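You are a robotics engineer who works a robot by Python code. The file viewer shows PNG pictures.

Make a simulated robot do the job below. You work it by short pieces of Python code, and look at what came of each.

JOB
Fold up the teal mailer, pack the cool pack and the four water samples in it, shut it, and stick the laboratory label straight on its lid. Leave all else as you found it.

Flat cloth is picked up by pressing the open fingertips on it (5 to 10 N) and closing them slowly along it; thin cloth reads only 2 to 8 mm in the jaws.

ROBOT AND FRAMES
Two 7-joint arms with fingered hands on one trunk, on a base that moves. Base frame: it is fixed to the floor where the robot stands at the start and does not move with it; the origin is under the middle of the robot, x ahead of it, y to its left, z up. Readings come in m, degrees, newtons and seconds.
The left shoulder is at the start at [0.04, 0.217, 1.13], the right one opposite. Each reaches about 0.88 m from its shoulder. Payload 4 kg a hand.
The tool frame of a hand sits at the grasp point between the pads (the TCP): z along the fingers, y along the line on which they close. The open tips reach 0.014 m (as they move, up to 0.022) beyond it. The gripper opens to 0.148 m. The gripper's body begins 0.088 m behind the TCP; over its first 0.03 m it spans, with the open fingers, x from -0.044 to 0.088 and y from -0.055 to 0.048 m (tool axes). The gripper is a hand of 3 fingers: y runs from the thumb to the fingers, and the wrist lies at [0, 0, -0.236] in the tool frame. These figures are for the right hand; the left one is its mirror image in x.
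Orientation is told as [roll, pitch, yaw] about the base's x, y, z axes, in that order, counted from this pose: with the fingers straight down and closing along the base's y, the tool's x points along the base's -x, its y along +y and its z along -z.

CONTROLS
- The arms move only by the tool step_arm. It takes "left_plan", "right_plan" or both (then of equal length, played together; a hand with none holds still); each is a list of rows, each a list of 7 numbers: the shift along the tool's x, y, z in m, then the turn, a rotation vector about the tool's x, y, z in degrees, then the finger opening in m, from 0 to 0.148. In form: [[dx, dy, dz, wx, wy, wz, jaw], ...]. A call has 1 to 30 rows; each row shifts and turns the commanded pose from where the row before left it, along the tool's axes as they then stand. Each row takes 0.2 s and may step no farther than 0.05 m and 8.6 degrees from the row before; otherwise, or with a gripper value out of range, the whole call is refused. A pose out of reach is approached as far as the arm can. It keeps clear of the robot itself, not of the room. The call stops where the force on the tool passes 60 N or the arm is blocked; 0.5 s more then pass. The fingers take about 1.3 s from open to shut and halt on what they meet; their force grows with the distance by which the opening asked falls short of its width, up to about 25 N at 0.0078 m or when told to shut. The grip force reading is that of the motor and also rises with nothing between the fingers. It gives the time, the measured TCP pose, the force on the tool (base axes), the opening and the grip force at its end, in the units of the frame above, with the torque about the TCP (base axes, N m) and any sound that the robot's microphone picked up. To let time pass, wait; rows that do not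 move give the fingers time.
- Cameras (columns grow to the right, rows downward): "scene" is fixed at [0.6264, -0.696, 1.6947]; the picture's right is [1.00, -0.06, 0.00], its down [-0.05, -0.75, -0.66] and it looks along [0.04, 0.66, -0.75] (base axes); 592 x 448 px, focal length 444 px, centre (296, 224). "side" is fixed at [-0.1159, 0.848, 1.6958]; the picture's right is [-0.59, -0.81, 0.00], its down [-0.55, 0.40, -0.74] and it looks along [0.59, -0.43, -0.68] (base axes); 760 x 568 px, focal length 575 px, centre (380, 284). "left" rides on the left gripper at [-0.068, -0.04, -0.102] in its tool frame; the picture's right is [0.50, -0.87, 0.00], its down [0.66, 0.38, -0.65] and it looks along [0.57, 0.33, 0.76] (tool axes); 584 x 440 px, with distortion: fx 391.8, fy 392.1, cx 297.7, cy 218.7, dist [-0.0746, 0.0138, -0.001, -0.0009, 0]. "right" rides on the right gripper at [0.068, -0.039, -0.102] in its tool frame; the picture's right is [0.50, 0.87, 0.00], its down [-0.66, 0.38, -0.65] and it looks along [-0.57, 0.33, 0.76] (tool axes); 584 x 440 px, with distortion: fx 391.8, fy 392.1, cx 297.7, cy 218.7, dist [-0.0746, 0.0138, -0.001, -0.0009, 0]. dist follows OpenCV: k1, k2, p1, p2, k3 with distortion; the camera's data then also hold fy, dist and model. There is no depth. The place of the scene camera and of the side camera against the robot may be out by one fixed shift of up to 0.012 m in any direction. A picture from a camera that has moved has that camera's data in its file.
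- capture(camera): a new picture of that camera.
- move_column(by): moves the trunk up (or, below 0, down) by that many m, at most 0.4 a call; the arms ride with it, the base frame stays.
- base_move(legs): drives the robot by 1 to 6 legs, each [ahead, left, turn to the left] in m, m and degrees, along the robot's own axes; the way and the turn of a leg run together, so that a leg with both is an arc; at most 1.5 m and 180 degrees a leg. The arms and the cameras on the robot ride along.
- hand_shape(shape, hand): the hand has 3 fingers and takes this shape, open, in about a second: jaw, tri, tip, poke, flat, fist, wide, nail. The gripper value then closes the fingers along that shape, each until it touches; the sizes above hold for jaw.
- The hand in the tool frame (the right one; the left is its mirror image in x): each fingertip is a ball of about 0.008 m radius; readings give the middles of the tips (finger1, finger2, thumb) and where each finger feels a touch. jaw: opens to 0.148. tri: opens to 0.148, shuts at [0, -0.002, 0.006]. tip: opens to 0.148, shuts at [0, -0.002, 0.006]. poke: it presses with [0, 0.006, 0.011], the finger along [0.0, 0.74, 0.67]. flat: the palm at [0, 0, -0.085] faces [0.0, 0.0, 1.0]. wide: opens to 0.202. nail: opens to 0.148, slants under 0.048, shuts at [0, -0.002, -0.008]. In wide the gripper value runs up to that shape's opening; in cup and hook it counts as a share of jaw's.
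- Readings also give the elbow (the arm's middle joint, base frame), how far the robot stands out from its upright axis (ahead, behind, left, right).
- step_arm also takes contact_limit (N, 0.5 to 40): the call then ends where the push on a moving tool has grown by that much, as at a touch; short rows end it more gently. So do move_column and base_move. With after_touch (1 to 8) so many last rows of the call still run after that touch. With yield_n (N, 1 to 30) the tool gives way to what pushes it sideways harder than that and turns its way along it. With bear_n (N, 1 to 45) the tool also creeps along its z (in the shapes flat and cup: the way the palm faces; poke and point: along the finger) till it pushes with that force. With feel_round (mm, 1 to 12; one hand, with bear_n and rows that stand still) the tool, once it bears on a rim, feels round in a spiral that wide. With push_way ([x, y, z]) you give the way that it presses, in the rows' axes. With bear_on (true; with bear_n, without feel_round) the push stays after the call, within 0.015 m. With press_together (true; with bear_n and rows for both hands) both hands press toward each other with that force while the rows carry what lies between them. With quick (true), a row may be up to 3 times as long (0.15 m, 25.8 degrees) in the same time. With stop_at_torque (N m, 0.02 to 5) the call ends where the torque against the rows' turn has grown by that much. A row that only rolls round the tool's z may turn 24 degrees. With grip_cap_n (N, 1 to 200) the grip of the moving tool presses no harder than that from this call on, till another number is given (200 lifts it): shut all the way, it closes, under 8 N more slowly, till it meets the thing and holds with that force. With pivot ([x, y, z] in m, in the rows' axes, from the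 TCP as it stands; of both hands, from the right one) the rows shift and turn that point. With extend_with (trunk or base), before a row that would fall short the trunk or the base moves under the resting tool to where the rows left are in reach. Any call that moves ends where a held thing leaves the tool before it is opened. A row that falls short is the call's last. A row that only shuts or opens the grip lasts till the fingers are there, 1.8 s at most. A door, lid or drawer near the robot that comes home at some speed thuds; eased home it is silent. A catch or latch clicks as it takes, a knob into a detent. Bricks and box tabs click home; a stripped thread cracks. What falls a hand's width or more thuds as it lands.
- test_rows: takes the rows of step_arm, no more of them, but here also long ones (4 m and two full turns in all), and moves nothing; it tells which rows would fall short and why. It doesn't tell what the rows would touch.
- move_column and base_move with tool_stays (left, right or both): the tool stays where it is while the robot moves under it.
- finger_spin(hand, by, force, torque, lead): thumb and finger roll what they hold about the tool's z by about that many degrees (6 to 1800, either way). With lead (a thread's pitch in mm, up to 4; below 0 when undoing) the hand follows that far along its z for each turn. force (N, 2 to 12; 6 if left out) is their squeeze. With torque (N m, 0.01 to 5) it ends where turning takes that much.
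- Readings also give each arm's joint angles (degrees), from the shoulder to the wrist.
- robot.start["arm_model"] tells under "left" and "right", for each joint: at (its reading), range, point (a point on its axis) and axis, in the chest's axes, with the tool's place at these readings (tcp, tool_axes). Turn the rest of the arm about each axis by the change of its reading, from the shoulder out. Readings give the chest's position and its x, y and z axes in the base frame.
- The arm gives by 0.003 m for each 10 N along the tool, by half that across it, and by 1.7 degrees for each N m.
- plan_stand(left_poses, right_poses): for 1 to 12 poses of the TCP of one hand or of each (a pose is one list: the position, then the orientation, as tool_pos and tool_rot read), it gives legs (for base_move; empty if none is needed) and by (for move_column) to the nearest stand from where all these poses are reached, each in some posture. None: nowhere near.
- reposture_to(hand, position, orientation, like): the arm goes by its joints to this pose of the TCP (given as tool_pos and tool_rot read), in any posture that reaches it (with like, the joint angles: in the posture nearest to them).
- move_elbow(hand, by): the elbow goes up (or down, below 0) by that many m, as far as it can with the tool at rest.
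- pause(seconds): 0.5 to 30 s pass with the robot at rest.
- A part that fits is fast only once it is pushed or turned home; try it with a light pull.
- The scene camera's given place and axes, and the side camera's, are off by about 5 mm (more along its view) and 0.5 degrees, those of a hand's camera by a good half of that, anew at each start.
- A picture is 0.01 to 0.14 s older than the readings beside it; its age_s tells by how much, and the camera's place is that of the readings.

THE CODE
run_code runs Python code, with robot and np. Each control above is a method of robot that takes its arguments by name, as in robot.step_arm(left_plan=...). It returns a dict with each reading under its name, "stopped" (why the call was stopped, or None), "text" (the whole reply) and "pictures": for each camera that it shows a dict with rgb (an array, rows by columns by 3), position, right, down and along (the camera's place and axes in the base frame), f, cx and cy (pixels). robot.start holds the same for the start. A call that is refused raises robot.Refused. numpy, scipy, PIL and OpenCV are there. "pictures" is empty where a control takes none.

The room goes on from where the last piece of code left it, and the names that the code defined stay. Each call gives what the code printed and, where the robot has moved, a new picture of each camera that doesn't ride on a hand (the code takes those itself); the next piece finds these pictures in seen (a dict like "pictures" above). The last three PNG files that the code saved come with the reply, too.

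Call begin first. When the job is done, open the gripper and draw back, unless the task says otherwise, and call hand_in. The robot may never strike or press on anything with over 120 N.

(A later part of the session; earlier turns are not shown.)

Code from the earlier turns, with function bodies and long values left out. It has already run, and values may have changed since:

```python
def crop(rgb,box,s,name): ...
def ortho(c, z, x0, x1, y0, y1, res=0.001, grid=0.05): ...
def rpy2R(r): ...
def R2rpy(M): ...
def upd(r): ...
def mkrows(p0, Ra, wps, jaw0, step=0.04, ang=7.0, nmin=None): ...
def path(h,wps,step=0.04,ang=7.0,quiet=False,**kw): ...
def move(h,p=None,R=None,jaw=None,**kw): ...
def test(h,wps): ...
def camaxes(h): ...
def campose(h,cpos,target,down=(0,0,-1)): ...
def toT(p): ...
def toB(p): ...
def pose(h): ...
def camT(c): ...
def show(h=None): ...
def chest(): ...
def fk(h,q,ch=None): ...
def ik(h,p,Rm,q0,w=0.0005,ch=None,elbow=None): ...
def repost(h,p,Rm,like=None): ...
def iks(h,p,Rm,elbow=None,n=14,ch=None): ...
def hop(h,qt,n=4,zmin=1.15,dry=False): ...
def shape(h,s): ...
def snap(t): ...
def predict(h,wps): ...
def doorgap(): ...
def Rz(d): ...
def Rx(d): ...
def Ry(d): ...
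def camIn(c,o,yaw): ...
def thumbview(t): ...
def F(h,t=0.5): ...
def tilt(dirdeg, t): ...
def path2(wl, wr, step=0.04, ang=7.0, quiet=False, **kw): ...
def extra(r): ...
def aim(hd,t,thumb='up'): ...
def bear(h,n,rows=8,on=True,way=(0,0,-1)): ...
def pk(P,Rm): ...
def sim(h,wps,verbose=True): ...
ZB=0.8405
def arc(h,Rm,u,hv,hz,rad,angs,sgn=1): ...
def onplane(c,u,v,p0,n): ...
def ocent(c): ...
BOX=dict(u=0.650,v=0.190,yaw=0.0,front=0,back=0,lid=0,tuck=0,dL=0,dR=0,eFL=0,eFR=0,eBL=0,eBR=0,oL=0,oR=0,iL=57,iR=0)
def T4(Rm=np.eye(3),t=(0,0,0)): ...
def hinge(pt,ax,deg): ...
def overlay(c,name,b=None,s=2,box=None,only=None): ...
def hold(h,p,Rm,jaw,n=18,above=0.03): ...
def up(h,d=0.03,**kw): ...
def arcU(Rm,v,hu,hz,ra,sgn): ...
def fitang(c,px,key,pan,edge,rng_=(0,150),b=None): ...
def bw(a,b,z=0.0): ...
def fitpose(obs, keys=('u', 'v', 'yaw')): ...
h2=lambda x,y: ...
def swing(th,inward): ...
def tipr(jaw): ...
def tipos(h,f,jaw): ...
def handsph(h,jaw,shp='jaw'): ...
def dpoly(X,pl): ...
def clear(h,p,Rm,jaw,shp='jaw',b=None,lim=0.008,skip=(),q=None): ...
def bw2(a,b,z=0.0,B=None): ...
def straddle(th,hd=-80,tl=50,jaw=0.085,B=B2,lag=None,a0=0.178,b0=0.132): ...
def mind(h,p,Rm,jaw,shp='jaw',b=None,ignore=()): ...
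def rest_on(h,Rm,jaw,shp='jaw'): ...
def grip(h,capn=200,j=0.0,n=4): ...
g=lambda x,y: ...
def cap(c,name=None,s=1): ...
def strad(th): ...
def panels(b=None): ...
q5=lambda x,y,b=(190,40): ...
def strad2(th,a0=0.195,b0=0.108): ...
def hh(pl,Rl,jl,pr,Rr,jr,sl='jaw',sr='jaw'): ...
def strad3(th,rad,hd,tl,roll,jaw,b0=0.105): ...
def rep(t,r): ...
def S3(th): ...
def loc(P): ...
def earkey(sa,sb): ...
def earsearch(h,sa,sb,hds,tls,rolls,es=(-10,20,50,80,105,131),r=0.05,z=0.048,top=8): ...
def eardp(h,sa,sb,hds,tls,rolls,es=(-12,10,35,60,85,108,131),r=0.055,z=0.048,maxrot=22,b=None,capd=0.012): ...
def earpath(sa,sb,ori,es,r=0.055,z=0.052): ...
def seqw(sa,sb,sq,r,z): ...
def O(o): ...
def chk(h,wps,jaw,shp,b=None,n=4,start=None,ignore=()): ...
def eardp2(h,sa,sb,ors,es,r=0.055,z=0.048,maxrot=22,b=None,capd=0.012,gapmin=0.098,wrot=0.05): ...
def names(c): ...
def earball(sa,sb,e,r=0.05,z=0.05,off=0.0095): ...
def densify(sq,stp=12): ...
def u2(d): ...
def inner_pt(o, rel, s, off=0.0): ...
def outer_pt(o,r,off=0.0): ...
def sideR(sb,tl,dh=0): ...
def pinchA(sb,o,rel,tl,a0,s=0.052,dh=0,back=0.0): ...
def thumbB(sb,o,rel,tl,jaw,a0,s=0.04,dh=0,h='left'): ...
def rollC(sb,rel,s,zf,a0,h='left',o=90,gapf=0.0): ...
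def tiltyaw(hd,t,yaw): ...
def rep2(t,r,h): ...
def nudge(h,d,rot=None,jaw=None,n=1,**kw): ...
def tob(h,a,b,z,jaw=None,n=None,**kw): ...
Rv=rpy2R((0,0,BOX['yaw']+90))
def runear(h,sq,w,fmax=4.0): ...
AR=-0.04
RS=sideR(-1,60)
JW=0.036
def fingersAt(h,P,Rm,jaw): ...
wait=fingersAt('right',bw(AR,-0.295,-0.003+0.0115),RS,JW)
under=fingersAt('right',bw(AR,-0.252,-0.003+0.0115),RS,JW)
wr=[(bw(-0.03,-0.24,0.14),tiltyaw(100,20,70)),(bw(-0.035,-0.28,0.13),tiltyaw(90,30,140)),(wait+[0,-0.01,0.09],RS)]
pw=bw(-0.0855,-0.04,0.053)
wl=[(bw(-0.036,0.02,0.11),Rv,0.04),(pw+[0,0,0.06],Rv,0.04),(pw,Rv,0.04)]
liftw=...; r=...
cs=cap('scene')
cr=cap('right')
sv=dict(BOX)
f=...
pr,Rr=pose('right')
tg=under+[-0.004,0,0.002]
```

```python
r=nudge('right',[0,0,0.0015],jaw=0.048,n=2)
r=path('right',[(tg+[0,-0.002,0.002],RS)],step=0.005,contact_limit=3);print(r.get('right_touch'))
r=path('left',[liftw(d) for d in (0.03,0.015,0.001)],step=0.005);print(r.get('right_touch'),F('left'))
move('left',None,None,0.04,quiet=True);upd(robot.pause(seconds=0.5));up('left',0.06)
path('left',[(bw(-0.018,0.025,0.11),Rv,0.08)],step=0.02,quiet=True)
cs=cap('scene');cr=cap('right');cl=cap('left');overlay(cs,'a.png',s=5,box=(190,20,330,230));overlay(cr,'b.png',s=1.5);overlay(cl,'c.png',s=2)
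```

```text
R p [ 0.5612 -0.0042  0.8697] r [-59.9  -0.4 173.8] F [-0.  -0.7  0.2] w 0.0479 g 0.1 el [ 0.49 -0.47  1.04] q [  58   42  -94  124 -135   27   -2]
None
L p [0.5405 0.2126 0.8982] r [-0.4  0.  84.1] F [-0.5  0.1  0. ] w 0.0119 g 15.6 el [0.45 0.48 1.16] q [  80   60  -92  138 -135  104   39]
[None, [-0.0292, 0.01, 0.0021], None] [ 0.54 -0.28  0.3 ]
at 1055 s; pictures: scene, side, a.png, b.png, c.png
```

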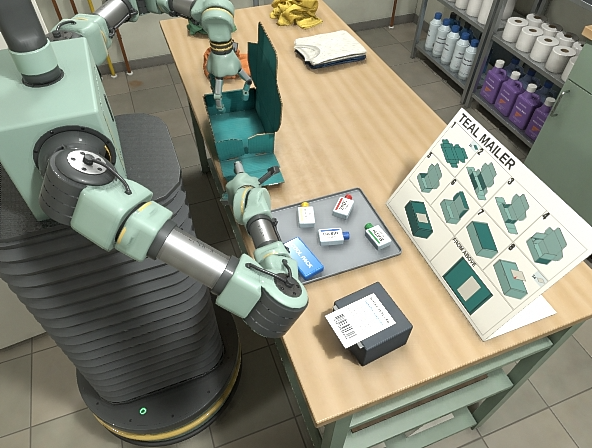

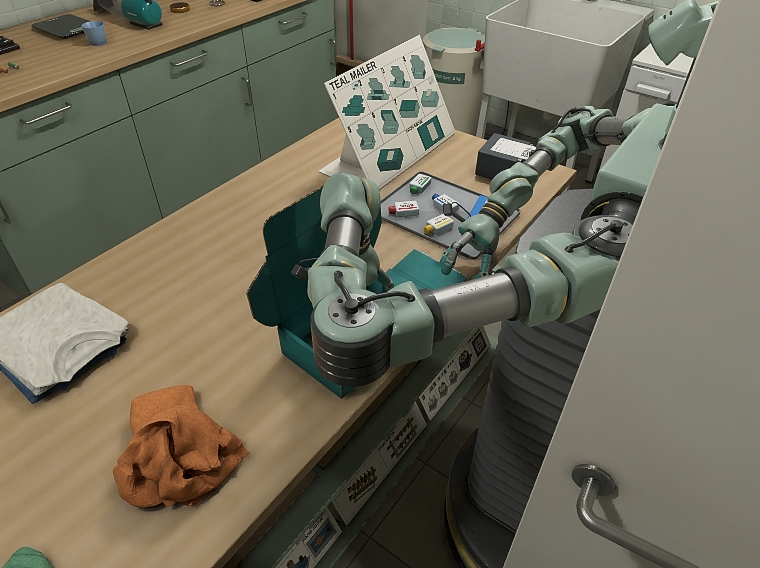

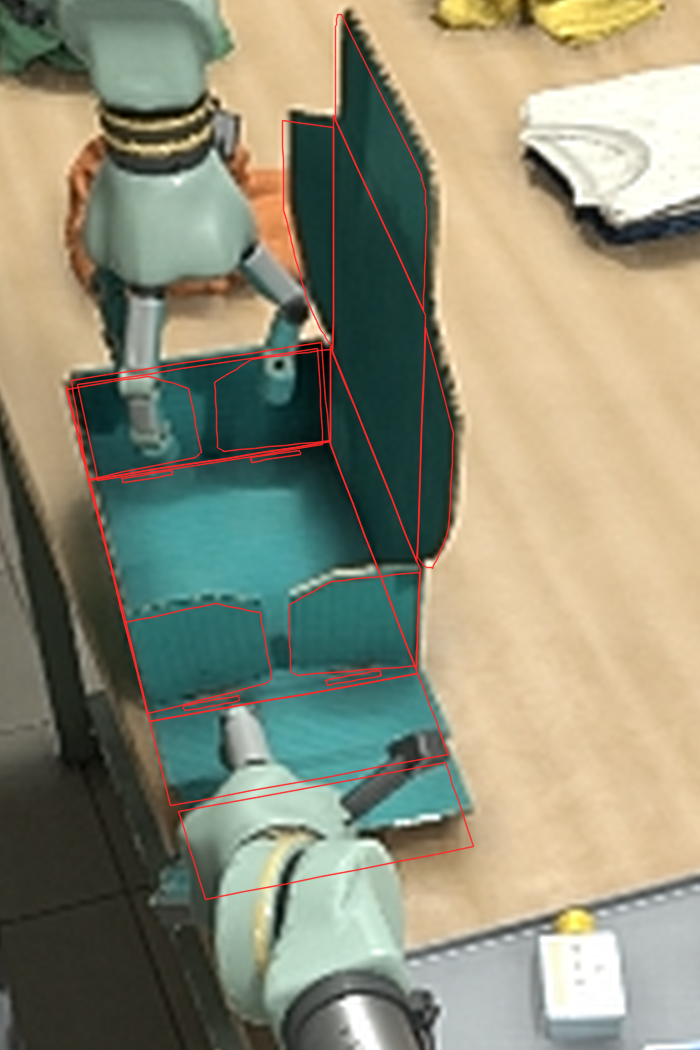

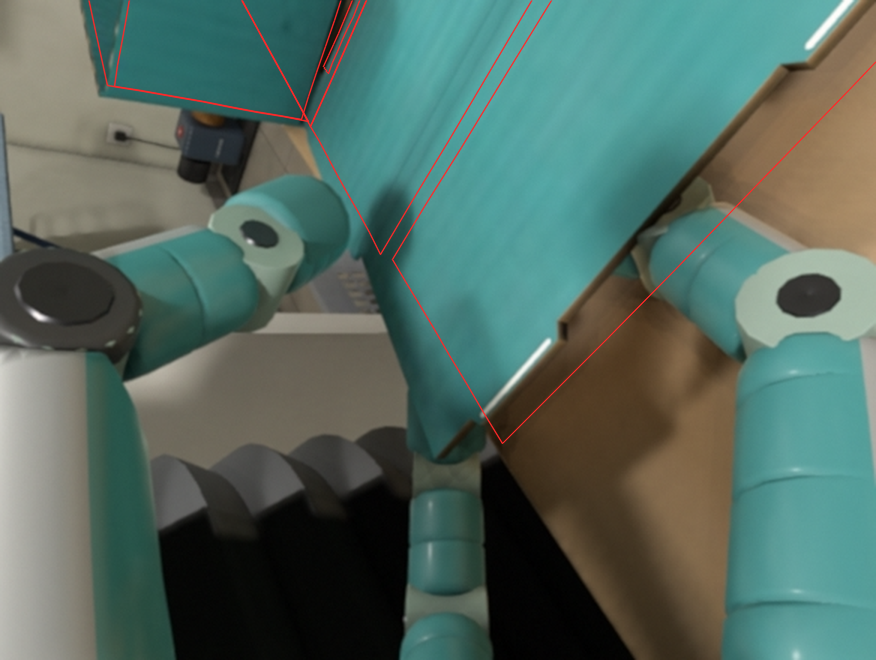

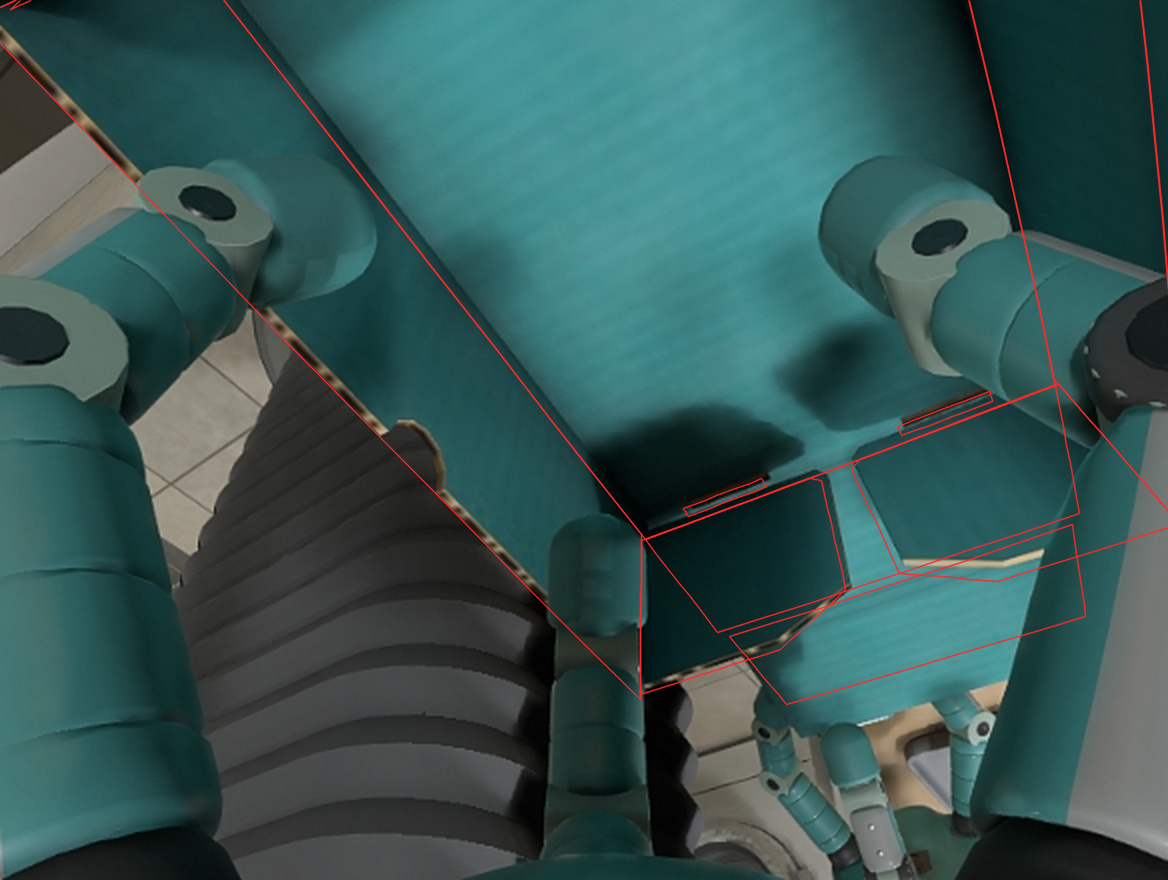

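```python
BOX.update(u=0.632,v=0.2445,yaw=-6.0,front=88,back=85)
dz,nm=rest_on('left',Rv,0.07)
move('left',bw(-0.015,0.04,0.05),Rv,0.07,quiet=True)
hold('left',bw(-0.015,0.04,dz),Rv,0.07,n=30,above=0.012)
AP=-0.043
w=pinchA(-1,0,22,60,AP,s=0.05);print(loc(pose('right')[0]),loc(w[0]))
r=path('right',[(w[0],w[1],0.03)],step=0.003,quiet=True);rep2('in',r,'right');grip('right',10,0.0,3);print(F('right'))
seqA=[(1,34,54),(2,46,42),(4,58,28),(14,62,16),(26,62,7),(38,60,1),(50,56,-2),(62,54,-4),(68,52,-4)]
wA=[pinchA(-1,o,rel,tl,AP,s=0.05) for o,rel,tl in seqA];sim('right',wA[::2])
pl,Rl=pose('left');print([hh(pl,Rl,0.07,w[0],w[1],0.003) for w in wA[-3:]],[mind('right',w[0],w[1],0.003,b={'oR':s[0],'iR':s[1]},ignore=(('iR','*'),)) for s,w in zip(seqA,wA)][-3:])
cr=cap('right');overlay(cr,'b.png',b={'iR':22},s=1.5)
```

```text
STOPPED stopped in row 8 (left hand): the force on the tool changed by as much as was asked; the commanded pose now lies on the row's line, as far along as the tool got
L p [0.6217 0.2853 0.8572] r [-0.1  0.1 84.8] F [-1.5  1.9 31.8] w 0.0709 g 0.0 el [0.43 0.49 1.14] q [  77   63  -91  114 -130   96   18]
   touch [[-0.0372, 0.0221, 0.0142], [0.037, 0.0219, 0.0145], [0.0004, -0.0462, 0.0143]]
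[-0.0459 -0.2549  0.0285] [-0.043  -0.2547  0.021 ]
in None [-0.2 -0.4  0. ] w 0.0297 g 0.0 [False, True, False] 
  grip right 0.0174 10.3 [[0.0033, 0.0015, 0.0011], [-0.0038, 0.0016, 0.0005], [-0.0001, -0.0063, 0.0053]] 
[ 0.14 -1.52 -0.5 ]
   q [  64   38  -94  125 -136   37    0] el [ 0.51 -0.46  1.05] err 0.000
   q [  84   21 -101  123 -130   66    5] el [ 0.59 -0.36  1.15] err 0.000
   q [  97    2 -101  108 -114   85   -4] el [ 0.6  -0.25  1.23] err 0.000
   q [ 101   -9 -101   93 -107   94  -13] el [ 0.59 -0.17  1.25] err 0.000
   q [ 102  -15 -101   83 -105   97  -18] el [ 0.58 -0.13  1.26] err 0.000
  worst 0.000 doorgap 9.000 | every row is in reach
[(0.088, 'wrist', 'cam'), (0.063, 'wrist', 'cam'), (0.053, 'wrist', 'cam')] [(np.float64(0.042556391012308285), 'eFR/th.d'), (np.float64(0.03795800074686875), 'eFR/th.tip'), (np.float64(0.0384984337665249), 'eFR/th.tip')]
at 1064 s; pictures: scene, side, b.png
```

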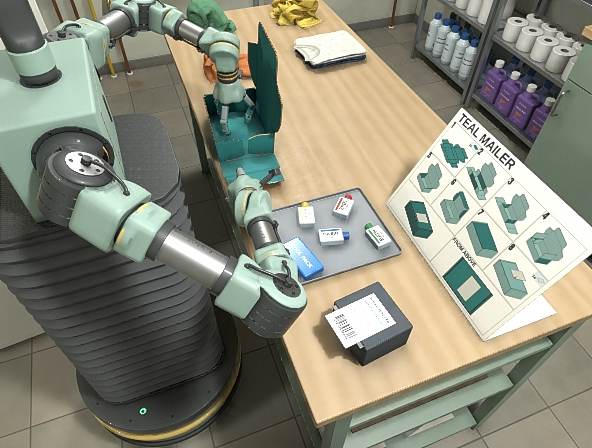

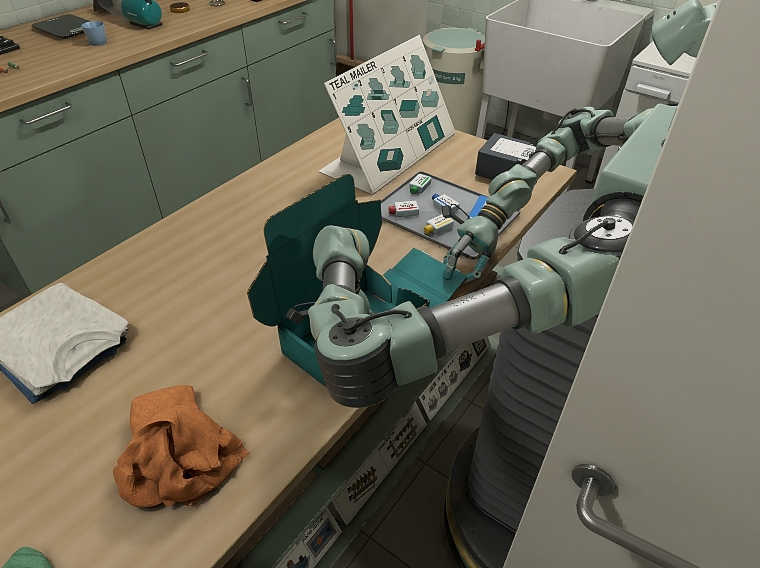

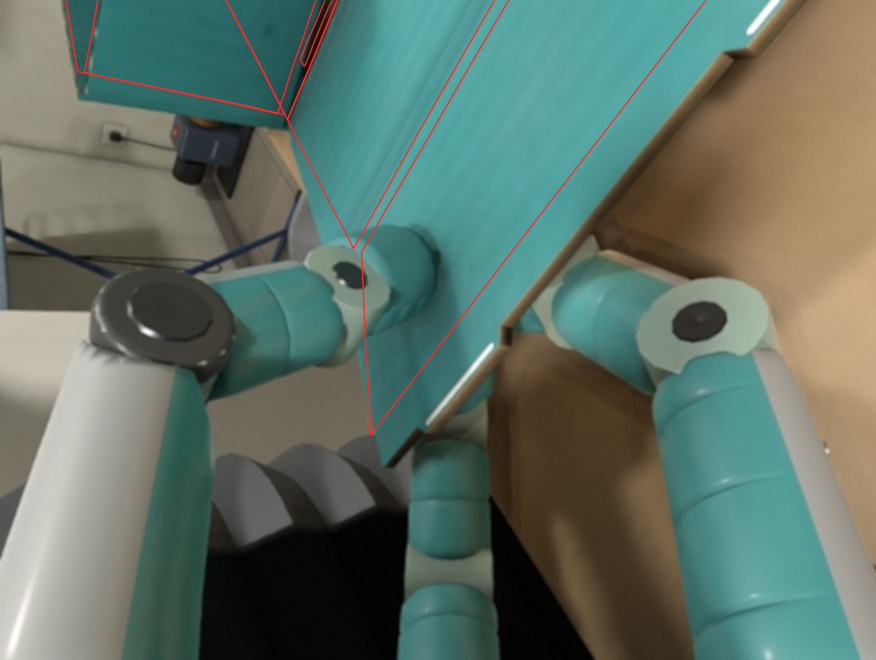

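```python
for s_,w in zip(seqA,wA):
    r=path('right',[w],step=0.006,ang=4,quiet=True);rep2(s_,r,'right')
    if r['stopped'] or np.linalg.norm(r['right_contact_force'])>9: break
show()
cs=cap('scene');cr=cap('right');cl=cap('left');b_={'oR':s_[0],'iR':s_[1]};overlay(cr,'a.png',b=b_,s=1.5);overlay(cl,'b.png',b=b_,s=1.5)
```

```text
(1, 34, 54) None [ 1.4 -3.8  0.8] w 0.0152 g 10.0 [True, True, True] 
(2, 46, 42) None [ 2.1 -5.2  2.6] w 0.0136 g 10.1 [True, True, True] 
(4, 58, 28) None [ 2.7 -3.6  1.4] w 0.0131 g 10.1 [True, True, True] 
(14, 62, 16) None [ 2.2 -2.8  0.6] w 0.0126 g 10.0 [True, True, True] 
(26, 62, 7) None [ 3.1 -2.4  1.5] w 0.0117 g 10.4 [True, True, True] 
(38, 60, 1) None [ 0.9 -1.2  1.5] w 0.0116 g 9.7 [True, False, True] 
(50, 56, -2) None [ 0.8 -2.6  1.2] w 0.0095 g 9.8 [False, False, True] 
(62, 54, -4) None [ 1.  -2.1  3.1] w 0.0094 g 10.1 [False, False, True] 
(68, 52, -4) None [-2.4 -1.4  2.3] w 0.0093 g 10.0 [False, False, True] 
L p [0.6222 0.2851 0.8573] r [ 0.4  0.1 84.7] F [-4.   2.7 30.1] w 0.07 g 0.2 el [0.44 0.48 1.14] q [  77   62  -92  114 -130   97   18]
R p [0.5767 0.1228 0.9685] r [  4.1  -0.3 174.3] F [-2.4 -1.4  2.3] w 0.0093 g 10.0 el [ 0.58 -0.14  1.26] q [ 103  -15 -101   85 -105   98  -18]
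at 1075 s; pictures: scene, side, a.png, b.png
```

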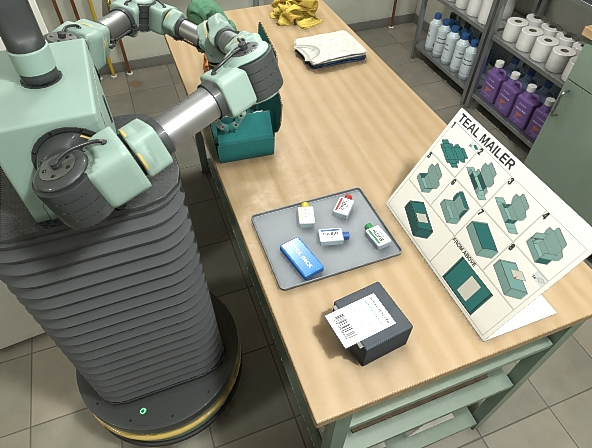

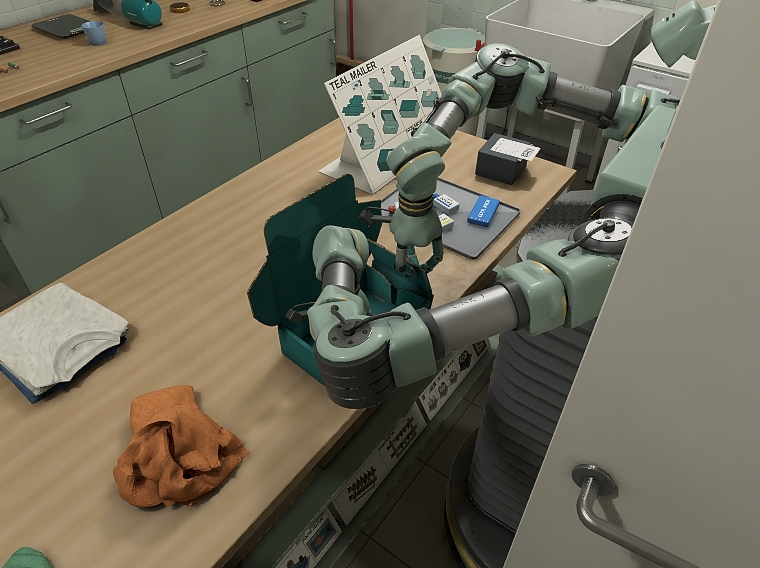

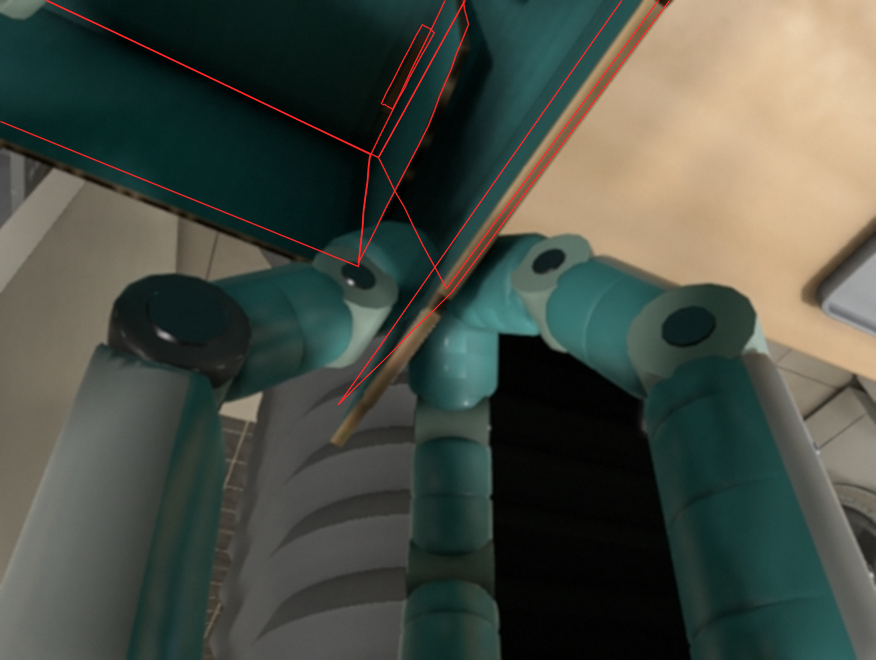

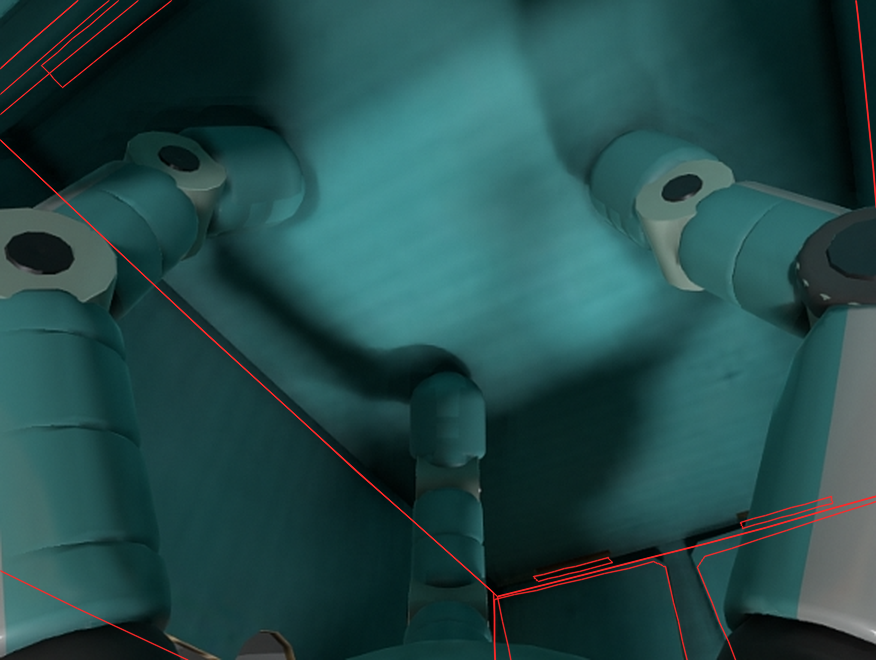

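```python
for o,rel,tl in [(56,48,0),(43,42,6)]:
    r=path('right',[pinchA(-1,o,rel,tl,AP,s=0.05)],step=0.008,ang=5,quiet=True);rep2(o,r,'right')
move('right',None,None,0.045,quiet=True);upd(robot.pause(seconds=0.6))
w=pinchA(-1,43,42,6,AP,s=0.05,back=0.06);path('right',[w],step=0.012)
cr=cap('right');cs=cap('scene');cd=cap('side');b_={'oR':38,'iR':38};overlay(cr,'a.png',b=b_,s=1.5);overlay(cs,'b.png',b=b_,s=6,box=(190,90,310,200))
```

```text
56 None [ 1.8 -1.6  0.8] w 0.0091 g 9.9 [False, False, True] 
43 None [ 3.1 -0.3 -1.3] w 0.009 g 10.1 [False, False, True] 
R p [0.5709 0.056  1.0151] r [ -6.3   0.  174.1] F [-0.6 -0.2  0. ] w 0.0445 g 0.1 el [ 0.6  -0.25  1.28] q [ 105    3  -94  106 -106   92   -9]
at 1082 s; pictures: scene, side, a.png, b.png
```

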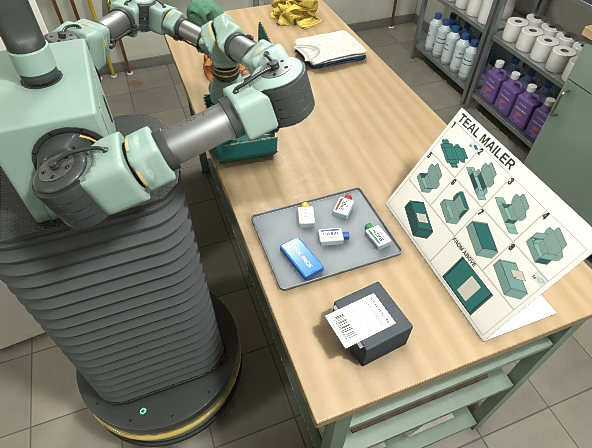

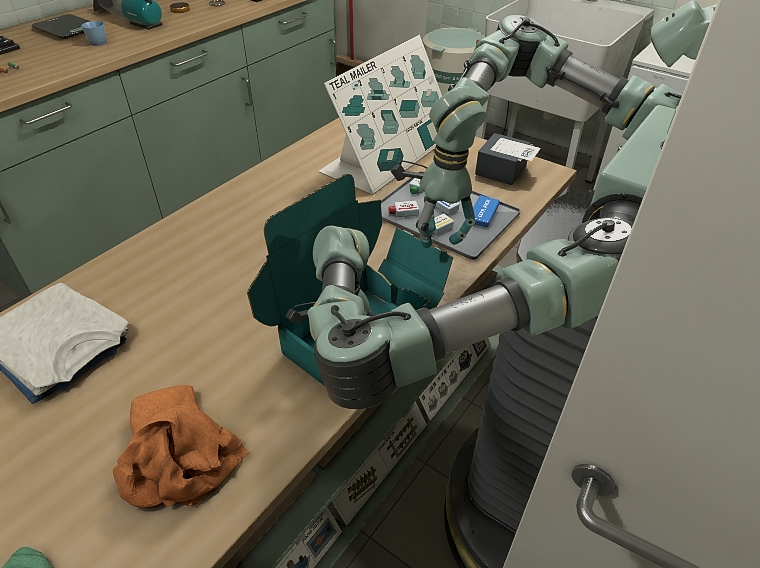

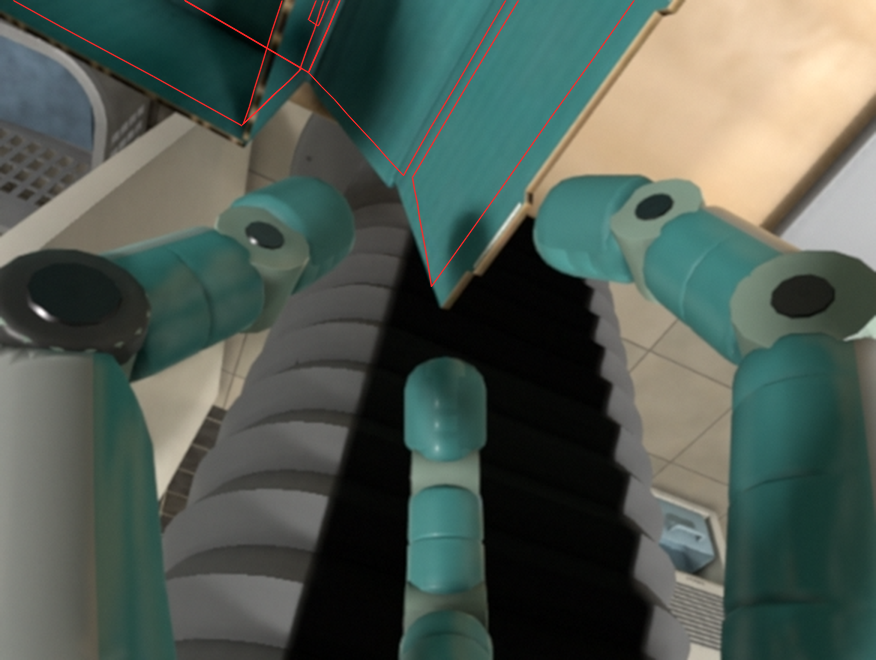

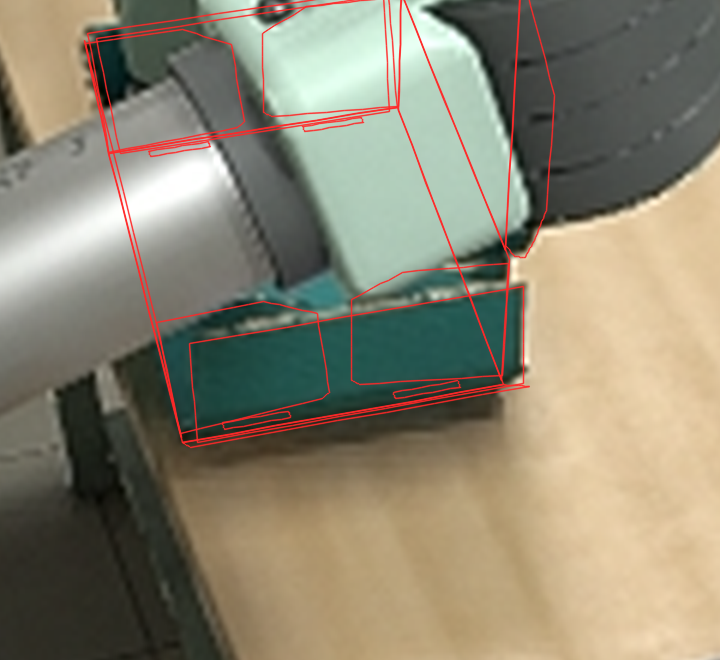

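```python
BOX.update(oR=40,iR=35)
print(loc(panels()['oR']))
f=fitpose([(cr,(392/1.5,186/1.5),('oR',3)),(cr,(445/1.5,307/1.5),('iR',1)),(cs,(190+526/6,90+285/6),('iR',2)),(cs,(190+526/6,90+372/6),('oR',2))],('oR','iR'));BOX.update(f)
A0=-0.018
seqB=[(35,22,52),(42,30,52),(52,42,52),(64,52,51),(77,60,50),(89,65,49)]
wB=[thumbB(-1,o,rel,tl,0.076,A0,0.04,0,'right') for o,rel,tl in seqB]
for (o,rel,tl),w in zip(seqB,wB): print(o,loc(w[0]),clear('right',w[0],w[1],w[2],b={'oR':max(o,BOX['oR']),'iR':max(rel,BOX['iR'])},lim=0.014))
apB=[(bw(-0.025,-0.27,0.17),sideR(-1,28),0.076),(wB[0][0]+[0,-0.035,0.06],wB[0][1],0.076),(wB[0][0]+[0,-0.015,0.005],wB[0][1],0.076),wB[0]]
chk('right',apB,0.045,'jaw');sim('right',apB+wB[::2])
seqC=[(72,.04,.052),(84,.04,.052),(98,.04,.052),(112,.04,.05),(126,.04,.048),(138,.041,.045),(148,.046,.038),(156,.053,.028),(162,.061,.017)]
wC=[rollC(-1,rel,s,zf,A0,'right',gapf=0.0005) for rel,s,zf in seqC];print([(round(w[3]),round(float(w[2]),4)) for w in wC]);print([loc(w[0]).tolist() for w in wC[-3:]])
sim('right',[wB[-1]]+[w[:3] for w in wC[::2]]);pl,Rl=pose('left');print([hh(pl,Rl,0.07,w[0],w[1],w[2]) for w in wC[::2]])
for s_,w in zip(seqC,wC): print(s_[0],mind('right',w[0],w[1],w[2],b={'oR':90,'iR':s_[0],'back':86},ignore=(('iR','*'),('oR','*'),('eFR','*'),('eBR','*'))))
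```

```text
[[-0.0795 -0.123   0.    ]
 [ 0.0795 -0.123   0.    ]
 [ 0.0795 -0.1793  0.0472]
 [-0.0795 -0.1793  0.0472]]
{'oR': np.float64(44.2511), 'iR': np.float64(22.2997)} res [-1.6 -7.9  1.2 -5.7  0.1  0.8  0.  -0.6]
35 [-0.018  -0.2502  0.0423] 
42 [-0.018  -0.2353  0.0568] iR/th.d:4 iR/th.tip:4 iR/th.m:11
52 [-0.018  -0.2097  0.0717] iR/th.tip:-0 iR/th.d:2
64 [-0.018  -0.1798  0.0802] iR/th.tip:0 iR/th.d:3
77 [-0.018  -0.1492  0.0802] iR/th.tip:-0 iR/th.d:4 oR/f2.tip:13 oR/f1.tip:13
89 [-0.018  -0.1241  0.0739] iR/th.tip:-0 oR/f2.tip:1 oR/f1.tip:1 iR/th.d:4 oR/f2.d:4 oR/f1.d:4 eFR/f2.tip:7 eFR/f2.d:10 eBR/f1.tip:10 eBR/f1.d:13
   iR/f1.tip:36 | iR/th.tip:37 | iR/th.d:28 | iR/th.d:17
   q [  94   29  -88  126 -113   76   -7] el [ 0.57 -0.41  1.21] err 0.000
   q [  70   45  -86  128 -117   45  -14] el [ 0.5  -0.49  1.09] err 0.000
   q [  63   41  -88  123 -124   42  -13] el [ 0.51 -0.47  1.06] err 0.000
   q [  63   38  -88  122 -127   43  -11] el [ 0.51 -0.46  1.05] err 0.000
   q [  63   38  -88  122 -127   43  -11] el [ 0.51 -0.46  1.05] err 0.000
   q [  66   32  -86  122 -130   48   -6] el [ 0.54 -0.42  1.06] err 0.000
   q [  68   21  -86  116 -134   54   -1] el [ 0.57 -0.36  1.06] err 0.000
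  worst 0.000 doorgap 9.000 | every row is in reach
[(44, 0.0749), (37, 0.072), (28, 0.0676), (20, 0.0631), (13, 0.057), (7, 0.0514), (4, 0.0484), (3, 0.0455), (3, 0.0425)]
[[-0.018, -0.1173, 0.045], [-0.018, -0.1179, 0.0347], [-0.018, -0.1187, 0.0238]]
   q [  70   17  -88  112 -135   53    1] el [ 0.58 -0.33  1.06] err 0.000
   q [  73   14  -89  111 -134   57    1] el [ 0.59 -0.32  1.08] err 0.000
   q [  82    5  -94  103 -126   71   -3] el [ 0.6  -0.26  1.14] err 0.000
   q [  88   -5  -98   93 -119   82   -9] el [ 0.6  -0.2   1.17] err 0.000
   q [  90  -11 -102   84 -115   88  -15] el [ 0.59 -0.16  1.18] err 0.000
   q [  88  -12 -104   83 -116   87  -15] el [ 0.59 -0.16  1.17] err 0.000
  worst 0.000 doorgap 9.000 | every row is in reach
[(0.066, 'f2.p', 'th.tip'), (0.053, 'f2.m', 'th.tip'), (0.049, 'f2.m', 'th.d'), (0.041, 'f2.p', 'th.m'), (0.036, 'f2.m', 'th.m')]
72 (np.float64(0.014825814639396381), 'dR/cam')
84 (np.float64(0.015041226289941074), 'dR/cam')
98 (np.float64(0.01509116125360224), 'dR/cam')
112 (np.float64(0.014829948014870793), 'dR/cam')
126 (np.float64(0.014432422903234423), 'lid/cam')
138 (np.float64(0.013939629040330614), 'lid/cam')
148 (np.float64(0.013233659819740116), 'lid/cam')
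156 (np.float64(0.01246698339483216), 'lid/cam')
162 (np.float64(0.009859820742798961), 'base/th.tip')
at 1082 s; pictures: scene, side
```

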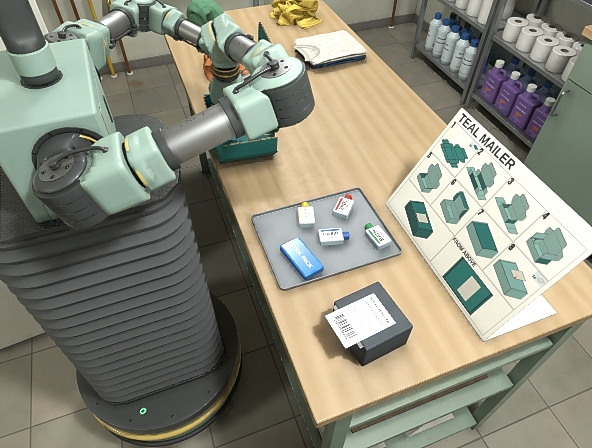

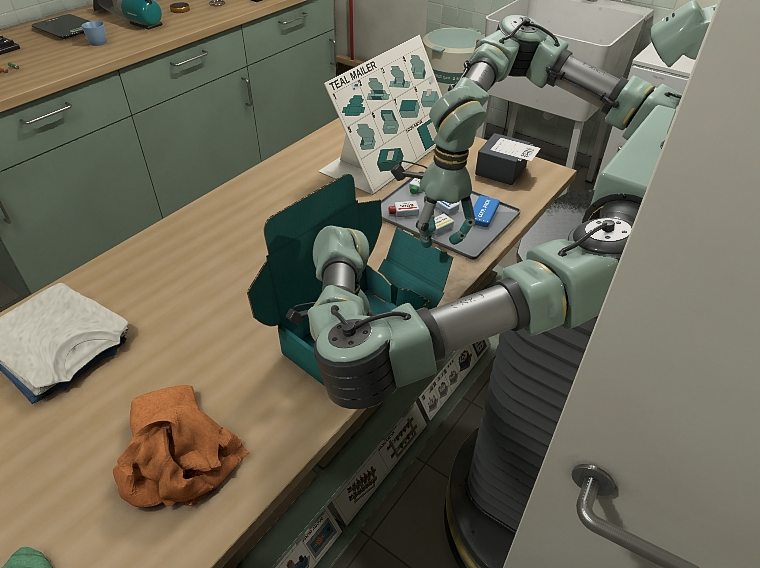

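```python
path('right',apB[:3],step=0.02,quiet=True,grip_cap_n=20);r=path('right',apB[3:],step=0.008,contact_limit=3);ok=not r['stopped']
if ok:
  for sB,w in list(zip(seqB,wB))[1:]:
    r=path('right',[w],step=0.006,ang=5,quiet=True);rep2(sB[0],r,'right')
    if r['stopped'] or np.linalg.norm(r['right_contact_force'])>8: ok=False;break
cr=cap('right');overlay(cr,'a.png',b={'oR':89,'iR':65},s=1.5);cl=cap('left','c.png',1.5)
if ok:
  for sC,w in list(zip(seqC,wC))[1:6]:
    r=path('right',[w[:3]],step=0.004,ang=4.5,quiet=True);rep2(sC[0],r,'right')
    if r['stopped'] or np.linalg.norm(r['right_contact_force'])>9: ok=False;break
  cr=cap('right');overlay(cr,'b.png',b={'oR':90,'iR':sC[0]},s=1.5)
show()
```

```text
R p [0.5879 0.     0.8879] r [-51.8   0.2 174.2] F [ 0.7  1.3 -0.2] w 0.0746 g 0.0 el [ 0.51 -0.46  1.05] q [  62   38  -86  123 -128   45  -11]
42 None [-0.  -0.1  0.4] w 0.0746 g 0.0 [] 
52 None [-1.2  1.4 -0.1] w 0.0757 g 0.1 [False, False, True] 
64 None [-0.3 -1.   0. ] w 0.0754 g 0.1 [False, False, True] 
77 None [-0.4 -0.5  0. ] w 0.0759 g 0.0 [False, False, True] 
89 None [-1.  -2.8  1.5] w 0.0753 g 0.0 [False, True, True] 
84 None [-0.8 -5.2  2.8] w 0.064 g 1.7 [True, True, True] 
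98 None [-0.3 -4.3  2.8] w 0.0675 g 0.0 [True, True, True] 
112 None [-1.2 -4.8  8.1] w 0.0532 g 2.3 [True, True, True] 
L p [0.6229 0.284  0.8578] r [ 0.3  0.1 84.6] F [-2.9  3.  30.5] w 0.0687 g 0.1 el [0.43 0.48 1.14] q [  77   62  -92  114 -130   97   18]
R p [0.6018 0.1306 0.9072] r [-20.6   0.  174.4] F [-1.2 -4.8  8.1] w 0.0532 g 2.3 el [ 0.61 -0.23  1.15] q [  84    0  -94   99 -124   79   -6]
at 1097 s; pictures: scene, side, a.png, c.png, b.png
```

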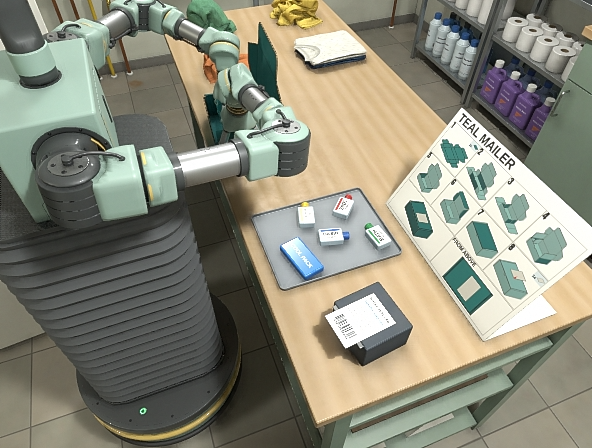

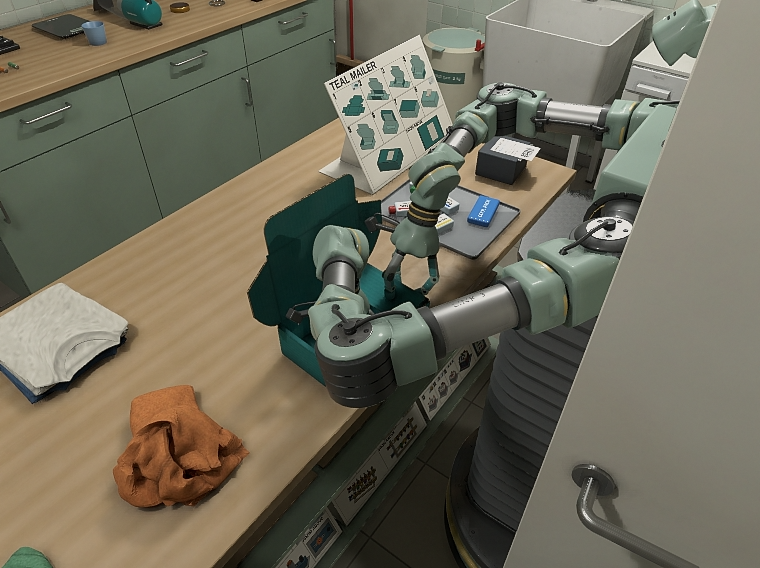

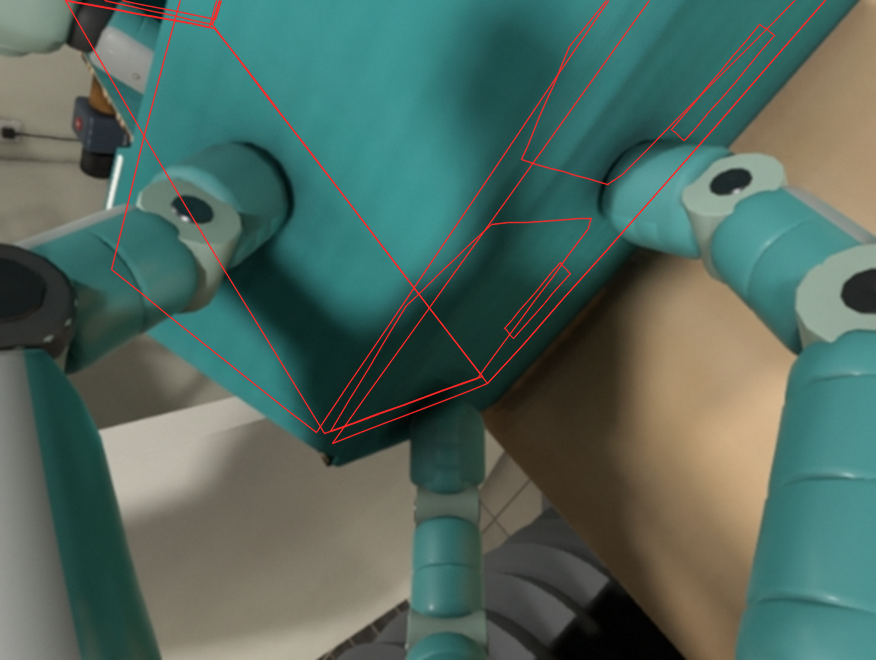

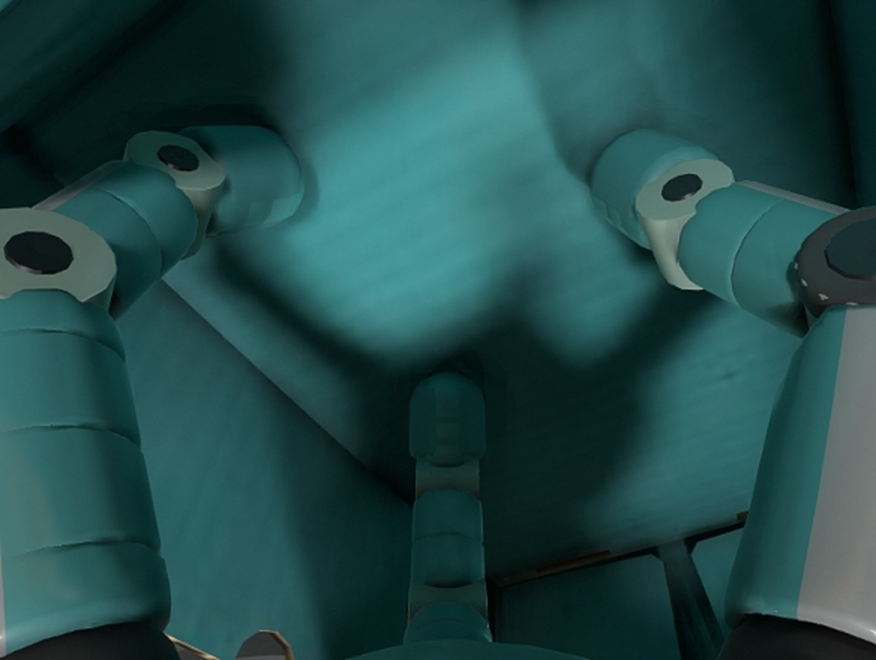

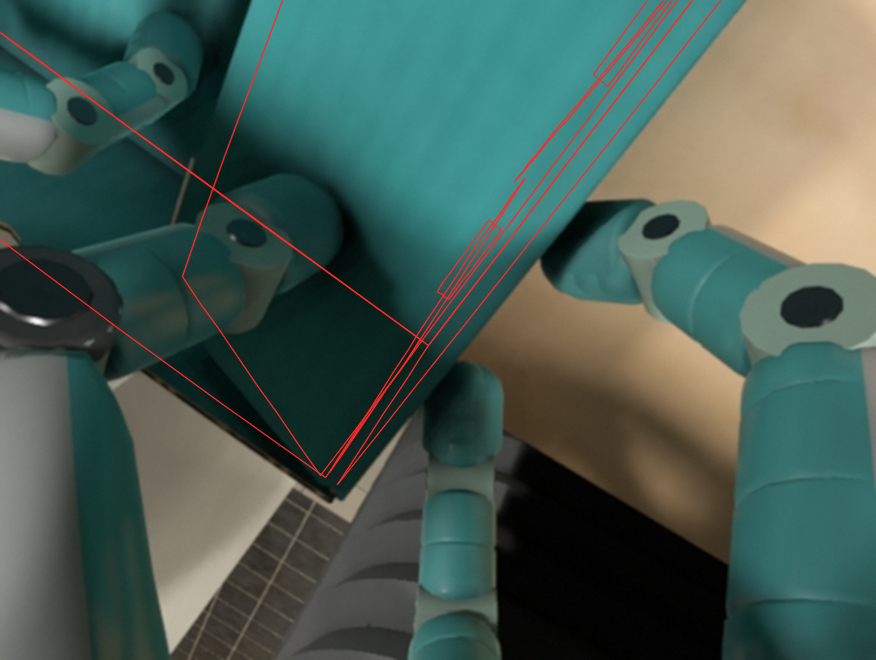

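```python
BOX.update(v=BOX['v']-0.003)
seqC=[(112,.04,.05),(126,.04,.048),(138,.041,.045),(147,.046,.038),(154,.053,.028),(159,.06,.018)]
wC=[rollC(-1,rel,s,zf,A0,'right',gapf=0.001) for rel,s,zf in seqC]
for sC,w in zip(seqC,wC):
    r=path('right',[w[:3]],step=0.003,ang=4.5,quiet=True);rep2(sC[0],r,'right');print('     ',round(w[2],4),loc(pose('right')[0]),r['right_fingertips'])
    if r['stopped'] or np.linalg.norm(r['right_contact_force'])>9: break
cr=cap('right');overlay(cr,'b.png',b={'oR':90,'iR':sC[0]},s=1.5);cl=cap('left');crop(cl['rgb'],(254,280,584,440),4,'c.png')
```

```text
112 None [-0.4 -0.8  5.3] w 0.0655 g 0.1 [False, False, True] 
      0.0637 [-0.0179 -0.1156  0.0618] [[0.035, 0.0197, 0.0061], [-0.0351, 0.0186, 0.0055], [-0.0011, -0.0416, 0.006]]
126 None [-0.5 -0.4  1.4] w 0.0564 g 5.1 [True, True, True] 
      0.0576 [-0.0187 -0.1161  0.0546] [[0.0276, 0.0157, 0.0054], [-0.0278, 0.0161, 0.0047], [0.0002, -0.0379, 0.0056]]
138 None [0.8 0.3 2. ] w 0.0502 g 1.7 [True, True, True] 
      0.052 [-0.0185 -0.1171  0.0544] [[0.0247, 0.0147, 0.0049], [-0.0242, 0.0151, 0.0047], [0.0001, -0.0326, 0.0044]]
147 None [-0.   0.2  2.2] w 0.0511 g 0.0 [False, False, True] 
      0.0499 [-0.0177 -0.1182  0.0468] [[0.0291, 0.0169, 0.0065], [-0.0289, 0.0168, 0.0058], [0.0001, -0.0326, 0.0044]]
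154 None [0.6 0.3 2.3] w 0.0474 g 0.1 [False, False, True] 
      0.0483 [-0.0182 -0.1178  0.0339] [[0.0269, 0.0164, 0.0056], [-0.0261, 0.0164, 0.0062], [0.0003, -0.0323, 0.0059]]
159 None [0.  2.1 2.4] w 0.0452 g 0.1 [False, False, True] 
      0.0466 [-0.0184 -0.1183  0.0258] [[0.0269, 0.0164, 0.0056], [-0.0261, 0.0164, 0.0062], [0.0, -0.0305, 0.0063]]
at 1104 s; pictures: scene, side, b.png, c.png
```

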